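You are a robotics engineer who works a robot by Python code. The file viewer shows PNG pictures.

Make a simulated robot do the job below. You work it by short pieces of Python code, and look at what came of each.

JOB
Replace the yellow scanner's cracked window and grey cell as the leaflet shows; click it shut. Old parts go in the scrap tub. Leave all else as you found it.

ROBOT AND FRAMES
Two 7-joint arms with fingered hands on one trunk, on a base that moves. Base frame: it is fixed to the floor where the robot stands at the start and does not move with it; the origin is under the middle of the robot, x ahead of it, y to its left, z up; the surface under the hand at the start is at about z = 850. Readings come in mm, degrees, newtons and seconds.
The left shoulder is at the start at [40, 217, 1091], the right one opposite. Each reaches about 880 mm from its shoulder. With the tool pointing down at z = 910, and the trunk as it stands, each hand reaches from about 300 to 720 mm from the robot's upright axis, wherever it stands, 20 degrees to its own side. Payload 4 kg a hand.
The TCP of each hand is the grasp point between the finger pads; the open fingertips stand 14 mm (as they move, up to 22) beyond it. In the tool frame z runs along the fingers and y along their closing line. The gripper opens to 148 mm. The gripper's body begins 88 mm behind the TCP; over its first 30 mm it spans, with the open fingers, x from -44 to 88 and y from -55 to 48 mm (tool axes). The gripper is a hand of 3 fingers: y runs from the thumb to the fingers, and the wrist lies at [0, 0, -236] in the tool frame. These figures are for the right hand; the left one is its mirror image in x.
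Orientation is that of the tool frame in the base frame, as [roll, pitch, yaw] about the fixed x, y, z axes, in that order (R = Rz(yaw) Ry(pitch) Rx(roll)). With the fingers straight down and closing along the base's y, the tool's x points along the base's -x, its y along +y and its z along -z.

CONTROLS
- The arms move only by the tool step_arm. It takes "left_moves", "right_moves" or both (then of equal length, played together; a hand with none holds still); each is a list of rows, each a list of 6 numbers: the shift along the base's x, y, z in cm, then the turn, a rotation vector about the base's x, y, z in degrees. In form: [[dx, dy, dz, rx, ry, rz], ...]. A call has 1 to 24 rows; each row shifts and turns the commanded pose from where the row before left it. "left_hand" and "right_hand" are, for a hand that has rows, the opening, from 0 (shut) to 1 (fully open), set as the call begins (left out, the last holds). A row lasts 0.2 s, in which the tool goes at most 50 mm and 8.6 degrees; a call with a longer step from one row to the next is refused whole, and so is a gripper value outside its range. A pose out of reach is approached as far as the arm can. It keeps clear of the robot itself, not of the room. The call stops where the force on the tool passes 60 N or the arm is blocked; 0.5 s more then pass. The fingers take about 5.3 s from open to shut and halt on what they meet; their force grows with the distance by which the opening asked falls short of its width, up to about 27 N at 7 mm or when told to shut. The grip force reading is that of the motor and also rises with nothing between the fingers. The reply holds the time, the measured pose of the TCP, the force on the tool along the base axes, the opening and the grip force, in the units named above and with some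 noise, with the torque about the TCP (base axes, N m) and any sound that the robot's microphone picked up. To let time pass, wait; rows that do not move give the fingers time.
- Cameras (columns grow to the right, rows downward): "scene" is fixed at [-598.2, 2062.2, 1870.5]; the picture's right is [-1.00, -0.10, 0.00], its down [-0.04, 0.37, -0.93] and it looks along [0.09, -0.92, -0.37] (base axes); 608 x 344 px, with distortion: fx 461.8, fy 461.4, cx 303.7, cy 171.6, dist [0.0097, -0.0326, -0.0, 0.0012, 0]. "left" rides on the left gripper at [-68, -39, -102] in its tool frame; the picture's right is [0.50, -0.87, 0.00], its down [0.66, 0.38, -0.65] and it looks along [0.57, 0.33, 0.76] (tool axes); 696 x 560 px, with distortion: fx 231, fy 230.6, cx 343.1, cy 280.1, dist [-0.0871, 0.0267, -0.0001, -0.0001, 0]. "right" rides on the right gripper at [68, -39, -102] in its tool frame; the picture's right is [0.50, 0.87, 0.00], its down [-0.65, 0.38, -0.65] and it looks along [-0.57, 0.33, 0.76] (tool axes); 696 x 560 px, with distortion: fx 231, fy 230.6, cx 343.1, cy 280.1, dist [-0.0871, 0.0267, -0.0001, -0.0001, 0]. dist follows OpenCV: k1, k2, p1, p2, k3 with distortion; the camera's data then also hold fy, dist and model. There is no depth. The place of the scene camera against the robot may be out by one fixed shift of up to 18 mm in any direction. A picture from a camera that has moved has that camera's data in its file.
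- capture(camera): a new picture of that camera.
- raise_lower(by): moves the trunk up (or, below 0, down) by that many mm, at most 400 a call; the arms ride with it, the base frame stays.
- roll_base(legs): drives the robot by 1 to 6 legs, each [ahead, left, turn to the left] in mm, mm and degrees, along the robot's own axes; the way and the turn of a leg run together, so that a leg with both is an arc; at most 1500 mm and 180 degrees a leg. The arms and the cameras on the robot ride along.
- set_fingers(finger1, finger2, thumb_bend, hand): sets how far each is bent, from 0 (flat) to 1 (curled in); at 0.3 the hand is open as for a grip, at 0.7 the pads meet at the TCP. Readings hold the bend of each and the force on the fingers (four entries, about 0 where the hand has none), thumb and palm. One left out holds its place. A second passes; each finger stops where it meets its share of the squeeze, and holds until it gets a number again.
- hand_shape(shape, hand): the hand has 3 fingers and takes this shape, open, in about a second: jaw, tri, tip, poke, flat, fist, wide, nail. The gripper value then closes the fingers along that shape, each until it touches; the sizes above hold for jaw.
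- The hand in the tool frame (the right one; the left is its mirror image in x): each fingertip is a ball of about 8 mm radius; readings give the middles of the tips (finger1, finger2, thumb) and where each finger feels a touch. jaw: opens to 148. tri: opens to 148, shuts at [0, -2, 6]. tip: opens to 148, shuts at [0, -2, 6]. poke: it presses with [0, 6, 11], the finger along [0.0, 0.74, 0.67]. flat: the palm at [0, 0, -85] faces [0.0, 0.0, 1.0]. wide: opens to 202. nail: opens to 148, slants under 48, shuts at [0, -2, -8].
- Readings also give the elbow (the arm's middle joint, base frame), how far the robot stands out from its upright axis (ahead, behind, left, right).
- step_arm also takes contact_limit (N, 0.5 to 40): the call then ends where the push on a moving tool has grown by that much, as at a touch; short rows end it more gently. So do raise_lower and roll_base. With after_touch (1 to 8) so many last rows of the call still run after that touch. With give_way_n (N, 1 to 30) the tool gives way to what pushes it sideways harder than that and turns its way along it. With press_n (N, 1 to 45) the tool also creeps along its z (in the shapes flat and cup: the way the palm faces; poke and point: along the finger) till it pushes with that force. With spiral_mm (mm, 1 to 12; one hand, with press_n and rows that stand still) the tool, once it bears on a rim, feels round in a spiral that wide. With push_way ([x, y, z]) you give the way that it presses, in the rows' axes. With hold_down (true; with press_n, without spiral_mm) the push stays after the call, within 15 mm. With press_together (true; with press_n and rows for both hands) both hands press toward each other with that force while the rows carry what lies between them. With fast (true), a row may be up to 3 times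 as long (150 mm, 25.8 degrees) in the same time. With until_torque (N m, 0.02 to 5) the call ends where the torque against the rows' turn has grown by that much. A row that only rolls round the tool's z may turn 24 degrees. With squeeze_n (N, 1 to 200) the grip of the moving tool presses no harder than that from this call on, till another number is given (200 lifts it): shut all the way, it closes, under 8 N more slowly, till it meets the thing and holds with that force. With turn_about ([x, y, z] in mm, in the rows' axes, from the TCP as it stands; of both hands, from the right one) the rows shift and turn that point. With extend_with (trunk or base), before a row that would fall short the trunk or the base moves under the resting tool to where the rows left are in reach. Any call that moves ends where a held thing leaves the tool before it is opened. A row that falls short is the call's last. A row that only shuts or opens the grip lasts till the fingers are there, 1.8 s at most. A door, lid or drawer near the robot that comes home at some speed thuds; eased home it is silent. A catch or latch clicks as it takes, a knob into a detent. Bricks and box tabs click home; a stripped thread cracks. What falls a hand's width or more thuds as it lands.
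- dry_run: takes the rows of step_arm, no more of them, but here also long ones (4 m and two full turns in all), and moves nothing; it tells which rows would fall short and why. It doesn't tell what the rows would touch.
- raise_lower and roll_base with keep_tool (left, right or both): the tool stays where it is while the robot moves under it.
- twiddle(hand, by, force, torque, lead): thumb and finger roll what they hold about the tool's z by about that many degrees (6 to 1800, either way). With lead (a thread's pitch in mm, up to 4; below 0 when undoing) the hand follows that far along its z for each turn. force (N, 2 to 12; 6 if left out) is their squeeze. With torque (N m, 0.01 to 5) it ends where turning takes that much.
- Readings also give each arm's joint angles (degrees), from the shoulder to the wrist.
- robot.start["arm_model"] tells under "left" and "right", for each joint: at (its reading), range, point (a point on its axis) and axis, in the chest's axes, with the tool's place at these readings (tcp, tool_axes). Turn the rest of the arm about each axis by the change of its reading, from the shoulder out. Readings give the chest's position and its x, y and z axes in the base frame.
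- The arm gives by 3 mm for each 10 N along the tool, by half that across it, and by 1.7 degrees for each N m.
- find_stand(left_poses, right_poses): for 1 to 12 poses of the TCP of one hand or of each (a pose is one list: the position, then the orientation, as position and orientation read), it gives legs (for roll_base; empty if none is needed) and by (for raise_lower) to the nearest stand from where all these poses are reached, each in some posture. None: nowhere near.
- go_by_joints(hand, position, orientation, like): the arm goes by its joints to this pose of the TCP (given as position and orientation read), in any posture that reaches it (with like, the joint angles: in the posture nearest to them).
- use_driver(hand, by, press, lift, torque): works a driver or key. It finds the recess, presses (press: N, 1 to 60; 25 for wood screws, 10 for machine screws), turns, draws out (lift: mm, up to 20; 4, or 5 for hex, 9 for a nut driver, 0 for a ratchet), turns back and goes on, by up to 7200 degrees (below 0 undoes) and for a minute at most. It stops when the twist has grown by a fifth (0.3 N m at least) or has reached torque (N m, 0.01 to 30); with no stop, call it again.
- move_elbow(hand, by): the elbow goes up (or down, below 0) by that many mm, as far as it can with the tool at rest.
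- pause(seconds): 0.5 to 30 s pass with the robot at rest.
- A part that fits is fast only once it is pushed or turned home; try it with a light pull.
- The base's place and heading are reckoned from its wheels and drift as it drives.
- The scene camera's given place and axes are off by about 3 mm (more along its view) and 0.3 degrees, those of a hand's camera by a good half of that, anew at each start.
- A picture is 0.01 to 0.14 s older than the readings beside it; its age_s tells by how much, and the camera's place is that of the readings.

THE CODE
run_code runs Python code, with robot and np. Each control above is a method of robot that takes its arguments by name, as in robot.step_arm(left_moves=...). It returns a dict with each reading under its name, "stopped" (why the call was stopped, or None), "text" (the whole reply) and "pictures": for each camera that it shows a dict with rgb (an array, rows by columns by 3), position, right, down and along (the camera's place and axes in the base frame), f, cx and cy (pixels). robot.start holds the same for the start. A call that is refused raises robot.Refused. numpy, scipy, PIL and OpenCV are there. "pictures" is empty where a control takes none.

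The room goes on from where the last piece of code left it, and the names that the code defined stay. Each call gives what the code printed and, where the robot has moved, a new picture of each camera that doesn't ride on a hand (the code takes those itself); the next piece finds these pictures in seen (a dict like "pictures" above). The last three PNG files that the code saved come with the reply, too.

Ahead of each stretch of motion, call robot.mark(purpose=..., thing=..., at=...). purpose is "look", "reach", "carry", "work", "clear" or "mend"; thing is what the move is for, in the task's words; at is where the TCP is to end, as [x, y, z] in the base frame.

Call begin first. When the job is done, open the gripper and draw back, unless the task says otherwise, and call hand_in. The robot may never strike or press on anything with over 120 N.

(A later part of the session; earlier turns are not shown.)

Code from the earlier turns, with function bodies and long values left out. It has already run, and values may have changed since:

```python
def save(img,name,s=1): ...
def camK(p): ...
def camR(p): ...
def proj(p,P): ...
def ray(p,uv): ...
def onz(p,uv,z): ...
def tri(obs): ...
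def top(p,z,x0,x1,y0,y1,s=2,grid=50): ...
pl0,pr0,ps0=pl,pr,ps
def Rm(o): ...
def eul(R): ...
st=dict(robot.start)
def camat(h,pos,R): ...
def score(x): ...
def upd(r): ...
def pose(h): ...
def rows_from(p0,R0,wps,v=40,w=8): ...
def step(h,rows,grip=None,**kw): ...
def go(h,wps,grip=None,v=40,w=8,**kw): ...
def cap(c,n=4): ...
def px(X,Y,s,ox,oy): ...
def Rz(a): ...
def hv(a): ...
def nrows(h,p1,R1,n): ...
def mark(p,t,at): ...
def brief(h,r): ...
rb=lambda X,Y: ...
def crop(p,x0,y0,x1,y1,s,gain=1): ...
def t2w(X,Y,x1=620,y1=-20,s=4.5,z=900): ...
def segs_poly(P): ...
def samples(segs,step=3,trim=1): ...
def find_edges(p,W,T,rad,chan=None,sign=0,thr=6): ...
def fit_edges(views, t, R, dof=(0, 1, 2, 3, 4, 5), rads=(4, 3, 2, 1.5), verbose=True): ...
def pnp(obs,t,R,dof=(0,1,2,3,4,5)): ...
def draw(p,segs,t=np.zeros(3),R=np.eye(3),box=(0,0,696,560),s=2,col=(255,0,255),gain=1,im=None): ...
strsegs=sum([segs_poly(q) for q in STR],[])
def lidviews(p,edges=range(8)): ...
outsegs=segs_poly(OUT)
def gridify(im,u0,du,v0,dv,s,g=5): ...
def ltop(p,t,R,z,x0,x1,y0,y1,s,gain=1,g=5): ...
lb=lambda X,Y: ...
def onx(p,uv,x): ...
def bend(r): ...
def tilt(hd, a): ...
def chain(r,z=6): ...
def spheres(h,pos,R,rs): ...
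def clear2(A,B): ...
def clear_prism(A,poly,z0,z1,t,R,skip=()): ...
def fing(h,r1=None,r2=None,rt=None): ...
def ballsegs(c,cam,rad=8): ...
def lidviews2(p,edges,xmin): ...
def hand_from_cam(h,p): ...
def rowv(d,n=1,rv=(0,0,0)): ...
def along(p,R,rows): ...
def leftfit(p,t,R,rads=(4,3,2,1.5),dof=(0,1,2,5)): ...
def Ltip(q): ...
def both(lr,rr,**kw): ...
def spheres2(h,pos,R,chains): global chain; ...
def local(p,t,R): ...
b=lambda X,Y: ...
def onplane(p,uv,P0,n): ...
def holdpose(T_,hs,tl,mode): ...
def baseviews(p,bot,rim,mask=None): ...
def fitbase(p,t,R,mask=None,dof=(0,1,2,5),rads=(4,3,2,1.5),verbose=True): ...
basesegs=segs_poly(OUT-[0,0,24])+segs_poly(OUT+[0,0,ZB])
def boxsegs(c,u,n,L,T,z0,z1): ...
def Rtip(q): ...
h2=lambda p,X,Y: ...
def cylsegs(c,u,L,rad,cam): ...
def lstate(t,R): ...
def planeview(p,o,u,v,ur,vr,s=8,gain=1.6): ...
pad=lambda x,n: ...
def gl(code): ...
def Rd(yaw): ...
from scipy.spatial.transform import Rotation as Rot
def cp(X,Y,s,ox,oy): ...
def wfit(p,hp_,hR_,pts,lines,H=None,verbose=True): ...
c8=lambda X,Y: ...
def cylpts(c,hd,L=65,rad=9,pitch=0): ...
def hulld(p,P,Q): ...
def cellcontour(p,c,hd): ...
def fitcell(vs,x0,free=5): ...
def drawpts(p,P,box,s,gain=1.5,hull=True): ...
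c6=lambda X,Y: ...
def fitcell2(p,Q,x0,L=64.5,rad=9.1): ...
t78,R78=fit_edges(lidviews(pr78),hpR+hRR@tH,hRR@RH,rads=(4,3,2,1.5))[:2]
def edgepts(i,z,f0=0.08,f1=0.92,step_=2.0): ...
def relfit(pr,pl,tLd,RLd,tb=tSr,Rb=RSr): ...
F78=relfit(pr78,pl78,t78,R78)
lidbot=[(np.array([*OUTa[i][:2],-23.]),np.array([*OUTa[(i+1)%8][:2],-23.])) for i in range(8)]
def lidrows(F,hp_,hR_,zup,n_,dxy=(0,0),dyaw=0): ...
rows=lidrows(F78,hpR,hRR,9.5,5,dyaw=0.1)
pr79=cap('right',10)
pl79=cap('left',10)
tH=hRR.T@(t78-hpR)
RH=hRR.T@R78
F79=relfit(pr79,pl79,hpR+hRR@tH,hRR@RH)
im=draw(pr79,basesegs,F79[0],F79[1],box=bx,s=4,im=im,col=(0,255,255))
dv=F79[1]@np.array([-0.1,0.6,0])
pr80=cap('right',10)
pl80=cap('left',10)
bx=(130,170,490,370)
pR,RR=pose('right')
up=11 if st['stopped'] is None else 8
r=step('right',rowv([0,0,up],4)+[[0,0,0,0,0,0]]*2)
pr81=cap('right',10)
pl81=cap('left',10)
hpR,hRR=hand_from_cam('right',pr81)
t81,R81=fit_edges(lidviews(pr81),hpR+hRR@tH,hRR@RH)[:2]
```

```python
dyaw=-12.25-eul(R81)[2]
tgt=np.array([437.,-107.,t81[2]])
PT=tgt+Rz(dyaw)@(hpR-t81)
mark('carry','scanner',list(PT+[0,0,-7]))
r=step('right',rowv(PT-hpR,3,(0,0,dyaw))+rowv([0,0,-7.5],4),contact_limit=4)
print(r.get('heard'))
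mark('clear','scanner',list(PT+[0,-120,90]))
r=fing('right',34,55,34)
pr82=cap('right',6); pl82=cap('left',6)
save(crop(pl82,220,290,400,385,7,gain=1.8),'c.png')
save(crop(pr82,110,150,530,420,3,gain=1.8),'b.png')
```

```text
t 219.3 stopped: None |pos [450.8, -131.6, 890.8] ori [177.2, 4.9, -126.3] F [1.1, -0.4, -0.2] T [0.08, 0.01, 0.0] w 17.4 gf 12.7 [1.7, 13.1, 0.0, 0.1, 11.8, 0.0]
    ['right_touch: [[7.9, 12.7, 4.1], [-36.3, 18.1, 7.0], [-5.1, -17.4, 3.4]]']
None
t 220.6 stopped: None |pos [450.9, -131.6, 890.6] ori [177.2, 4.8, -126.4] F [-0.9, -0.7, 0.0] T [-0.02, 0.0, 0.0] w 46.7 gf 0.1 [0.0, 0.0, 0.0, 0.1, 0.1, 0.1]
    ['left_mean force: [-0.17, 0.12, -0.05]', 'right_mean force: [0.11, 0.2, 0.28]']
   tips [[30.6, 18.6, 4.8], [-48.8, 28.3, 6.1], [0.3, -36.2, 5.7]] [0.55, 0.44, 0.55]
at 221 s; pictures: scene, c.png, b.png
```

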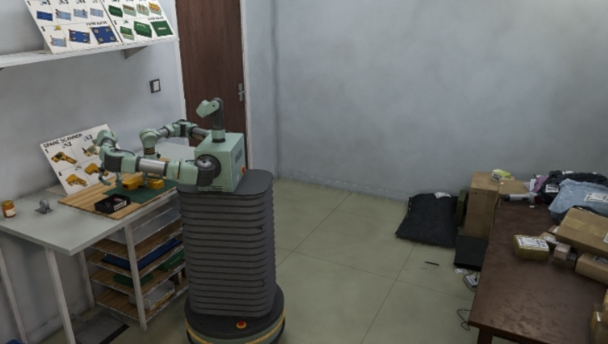

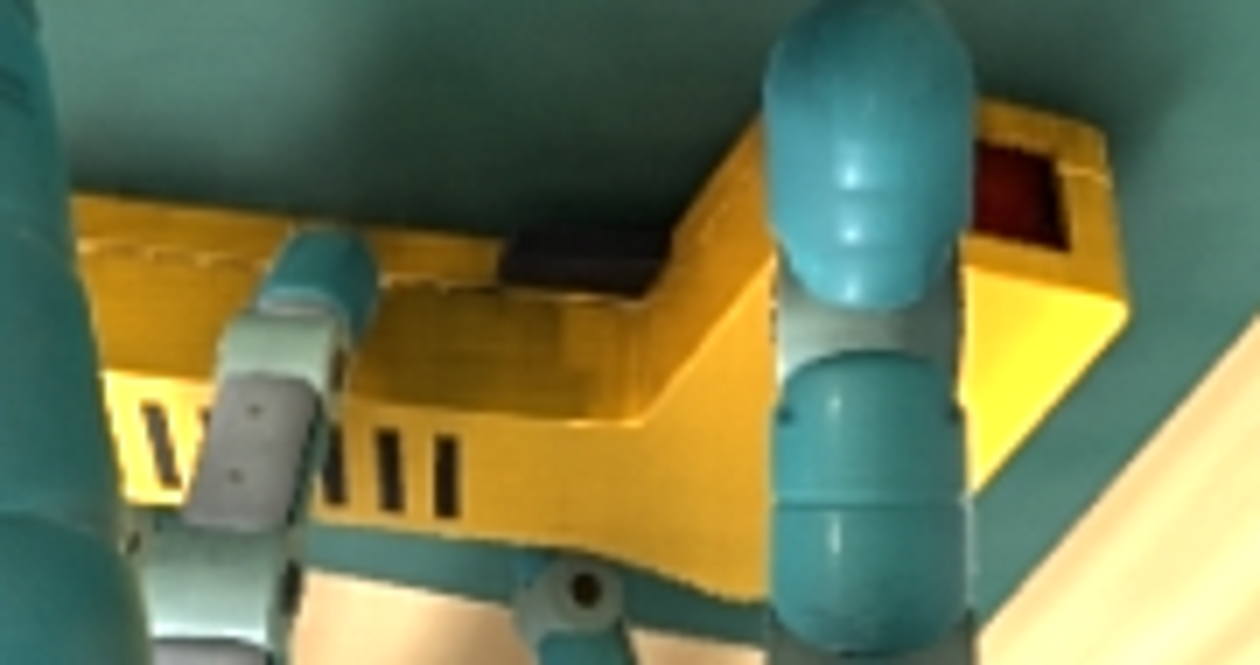

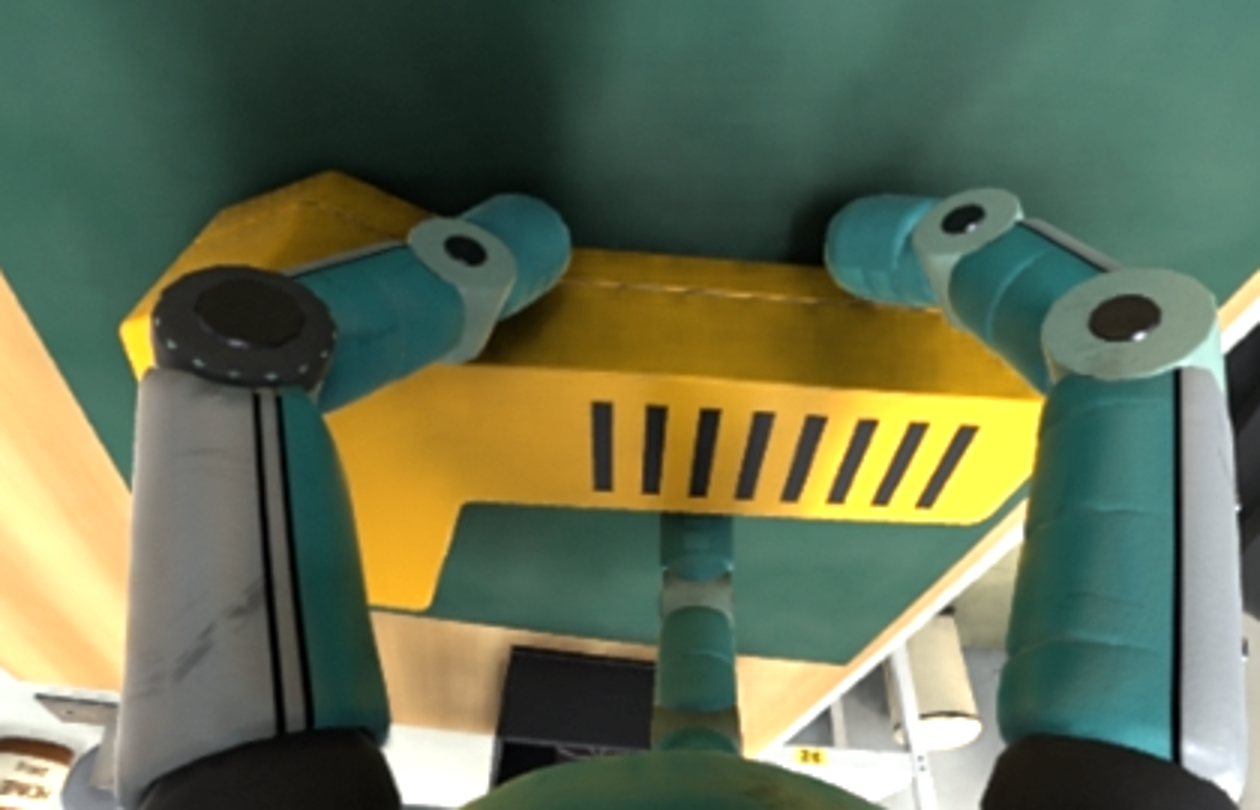

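```python
mark('clear','scanner',[425,-235,995])
r=step('right',rowv([0,0,38],2))
pR,RR=pose('right'); pLf,RLf=pose('left')
rr=rows_from(pR,RR,[(np.array([425,-235,995.]),Rd(60),22)])
lr=rows_from(pLf,RLf,[(np.array([520,160,1010.]),RLf,22)])
n=max(len(lr),len(rr))
txt=robot.dry_run(left_moves=pad(lr,n),right_moves=pad(rr,n))['text']; print(txt)
if 'every row is in reach' in txt:
    r=both(pad(lr,n),pad(rr,n),left_hand=1,right_hand=1)
pr83=cap('right',8); pl83=cap('left',8); ps83=cap('scene',8)
t83,R83=fit_edges(lidviews(pr83),np.array([437.,-107,898]),Rz(-12.25),dof=(0,1,2,5))[:2]
save(np.clip(pr83['rgb']*1.3,0,255).astype(np.uint8),'a.png',1.5); save(np.clip(pl83['rgb']*1.4,0,255).astype(np.uint8),'b.png',1.5)
save(np.vstack([crop(ps0,0,110,220,250,5),crop(ps83,0,110,220,250,5)]),'c.png')
```

```text
t 221.5 stopped: None |pos [450.0, -131.3, 928.7] ori [177.2, 4.8, -126.3] F [-0.1, 0.5, -0.7] T [0.02, -0.01, -0.01] w 46.6 gf 0.0 [0.0, 0.1, 0.0, 0.0, 0.0, 0.1]
every row is in reach
left fingertips at the last pose, as now bent (base frame): [[501.0, 172.0, 1018.0], [519.0, 137.0, 1018.0], [541.0, 171.0, 1018.0]]
right fingertips at the last pose, as now bent (base frame): [[394.0, -253.0, 989.0], [426.0, -178.0, 989.0], [457.0, -253.0, 989.0]]
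L [521.9, 161.0, 1007.4] [180.0, 0.1, -61.7] F [0.0, -0.6, -0.4] [0.0, -0.02, -0.03] [0.0, 0.1, 0.0, 0.0, 0.1, 0.1] [[-70.4, 40.8, 6.2], [71.9, 40.9, 6.4], [-0.5, -81.9, 5.6]]
t 223.5 stopped: None |pos [425.9, -234.2, 994.6] ori [179.8, 0.1, -120.0] F [-0.3, -1.4, 0.1] T [0.0, 0.03, -0.01] w 145.9 gf 0.1 [0.0, 0.0, 0.1, 0.0, 0.0, 0.0]
   Rtips [[70.7, 41.0, 5.1], [-69.8, 40.7, 6.0], [1.1, -82.0, 5.1]]
fit [ 437.11 -107.5   899.52] [  0.     0.   -11.53] n 370 med 0.11
at 223 s; pictures: scene, a.png, b.png, c.png
```

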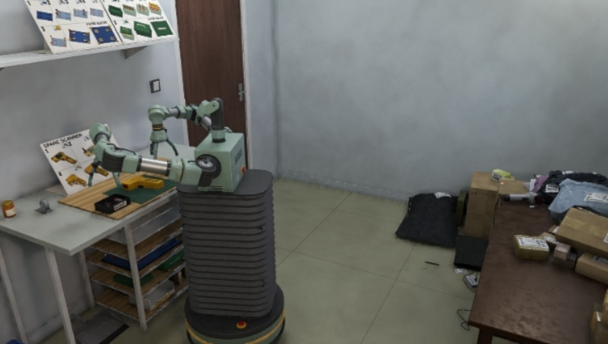

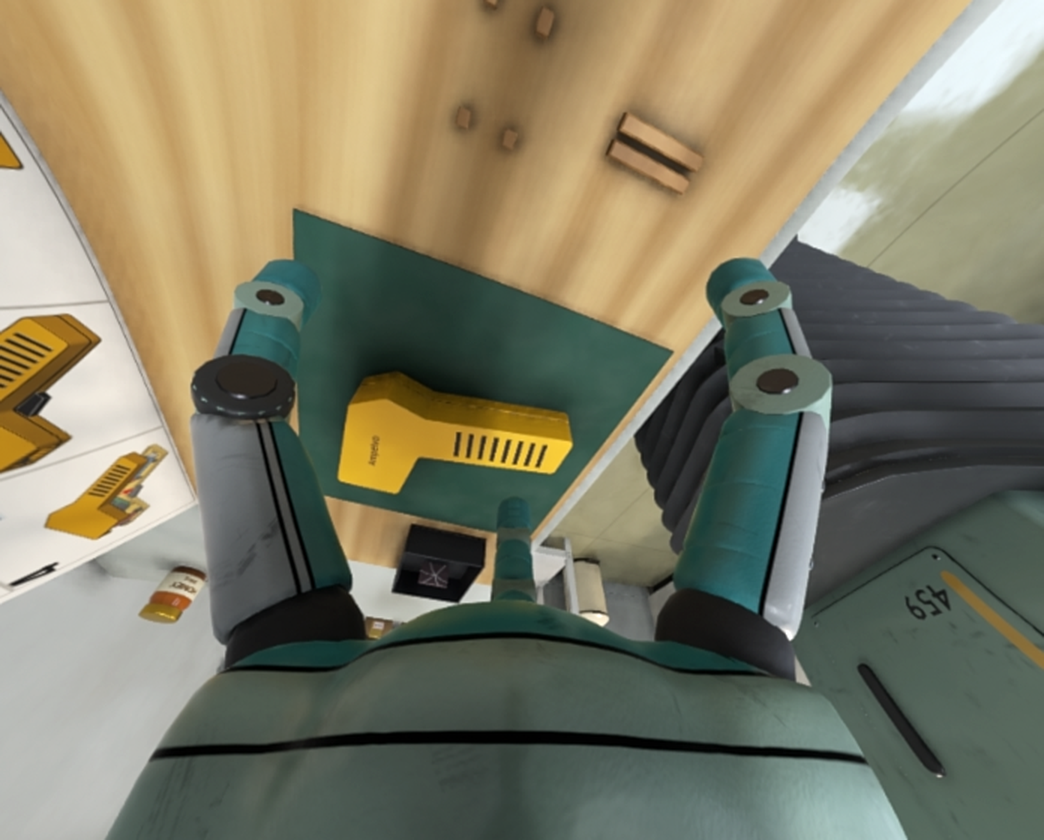

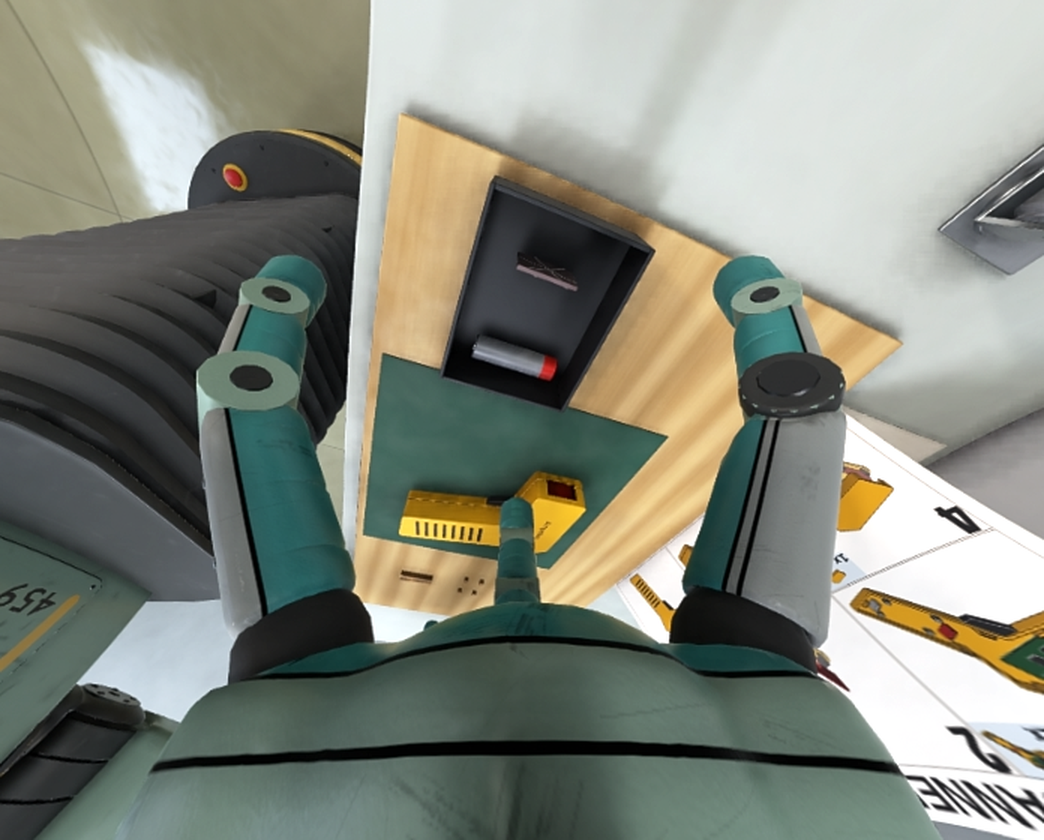

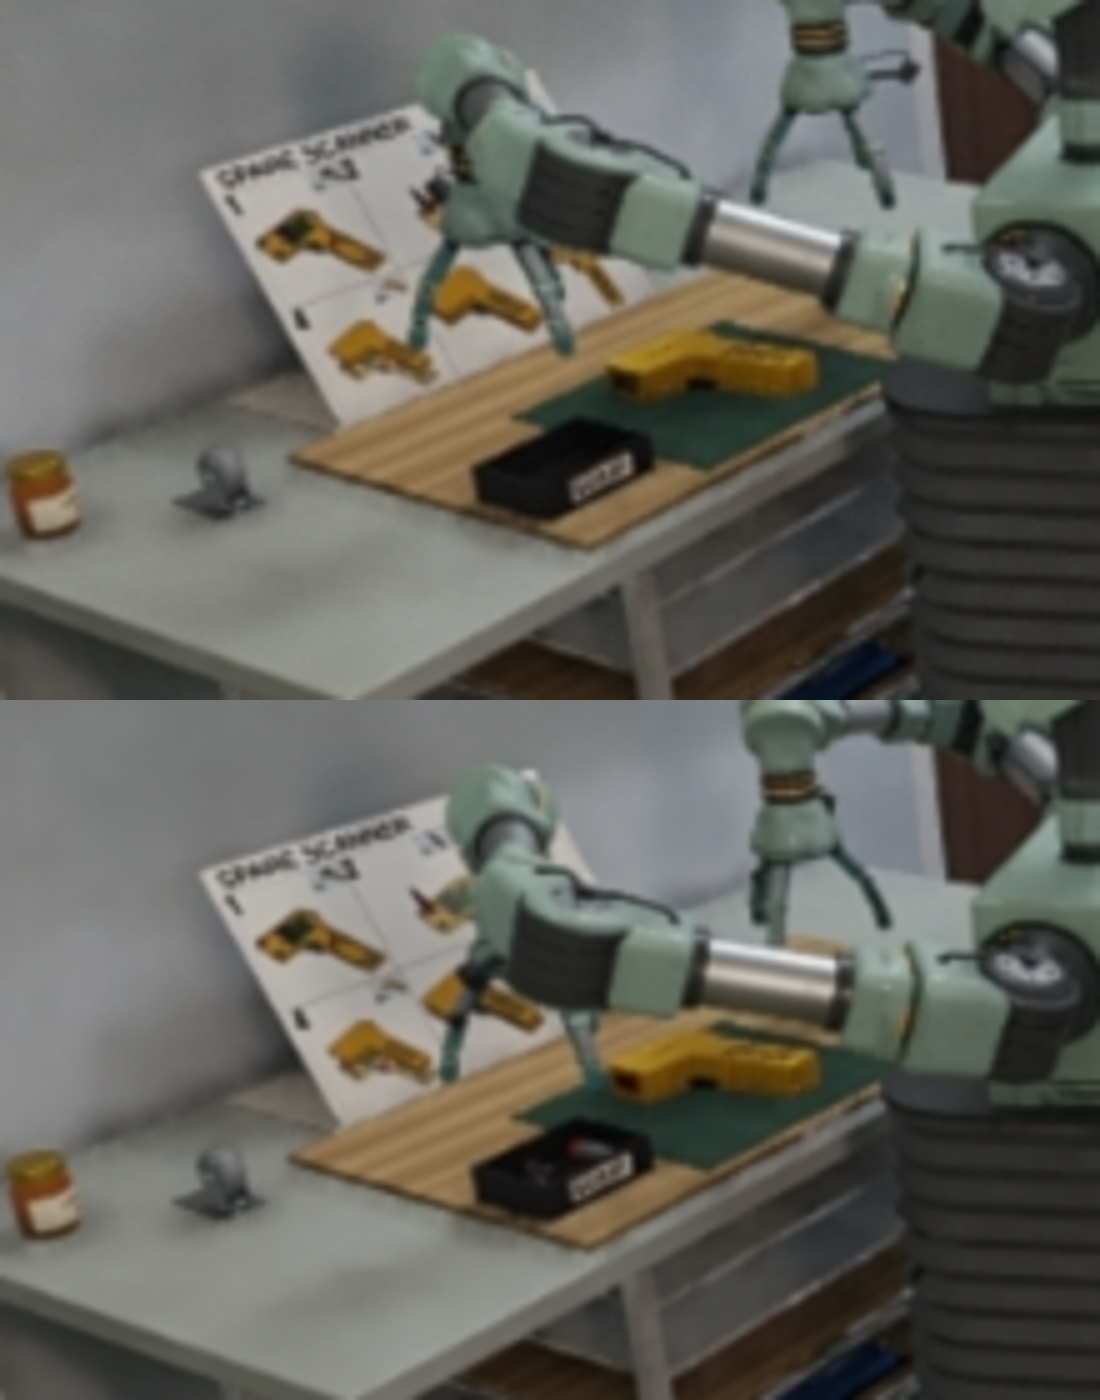

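Request:
hand_in()

```text
Handed in.
```

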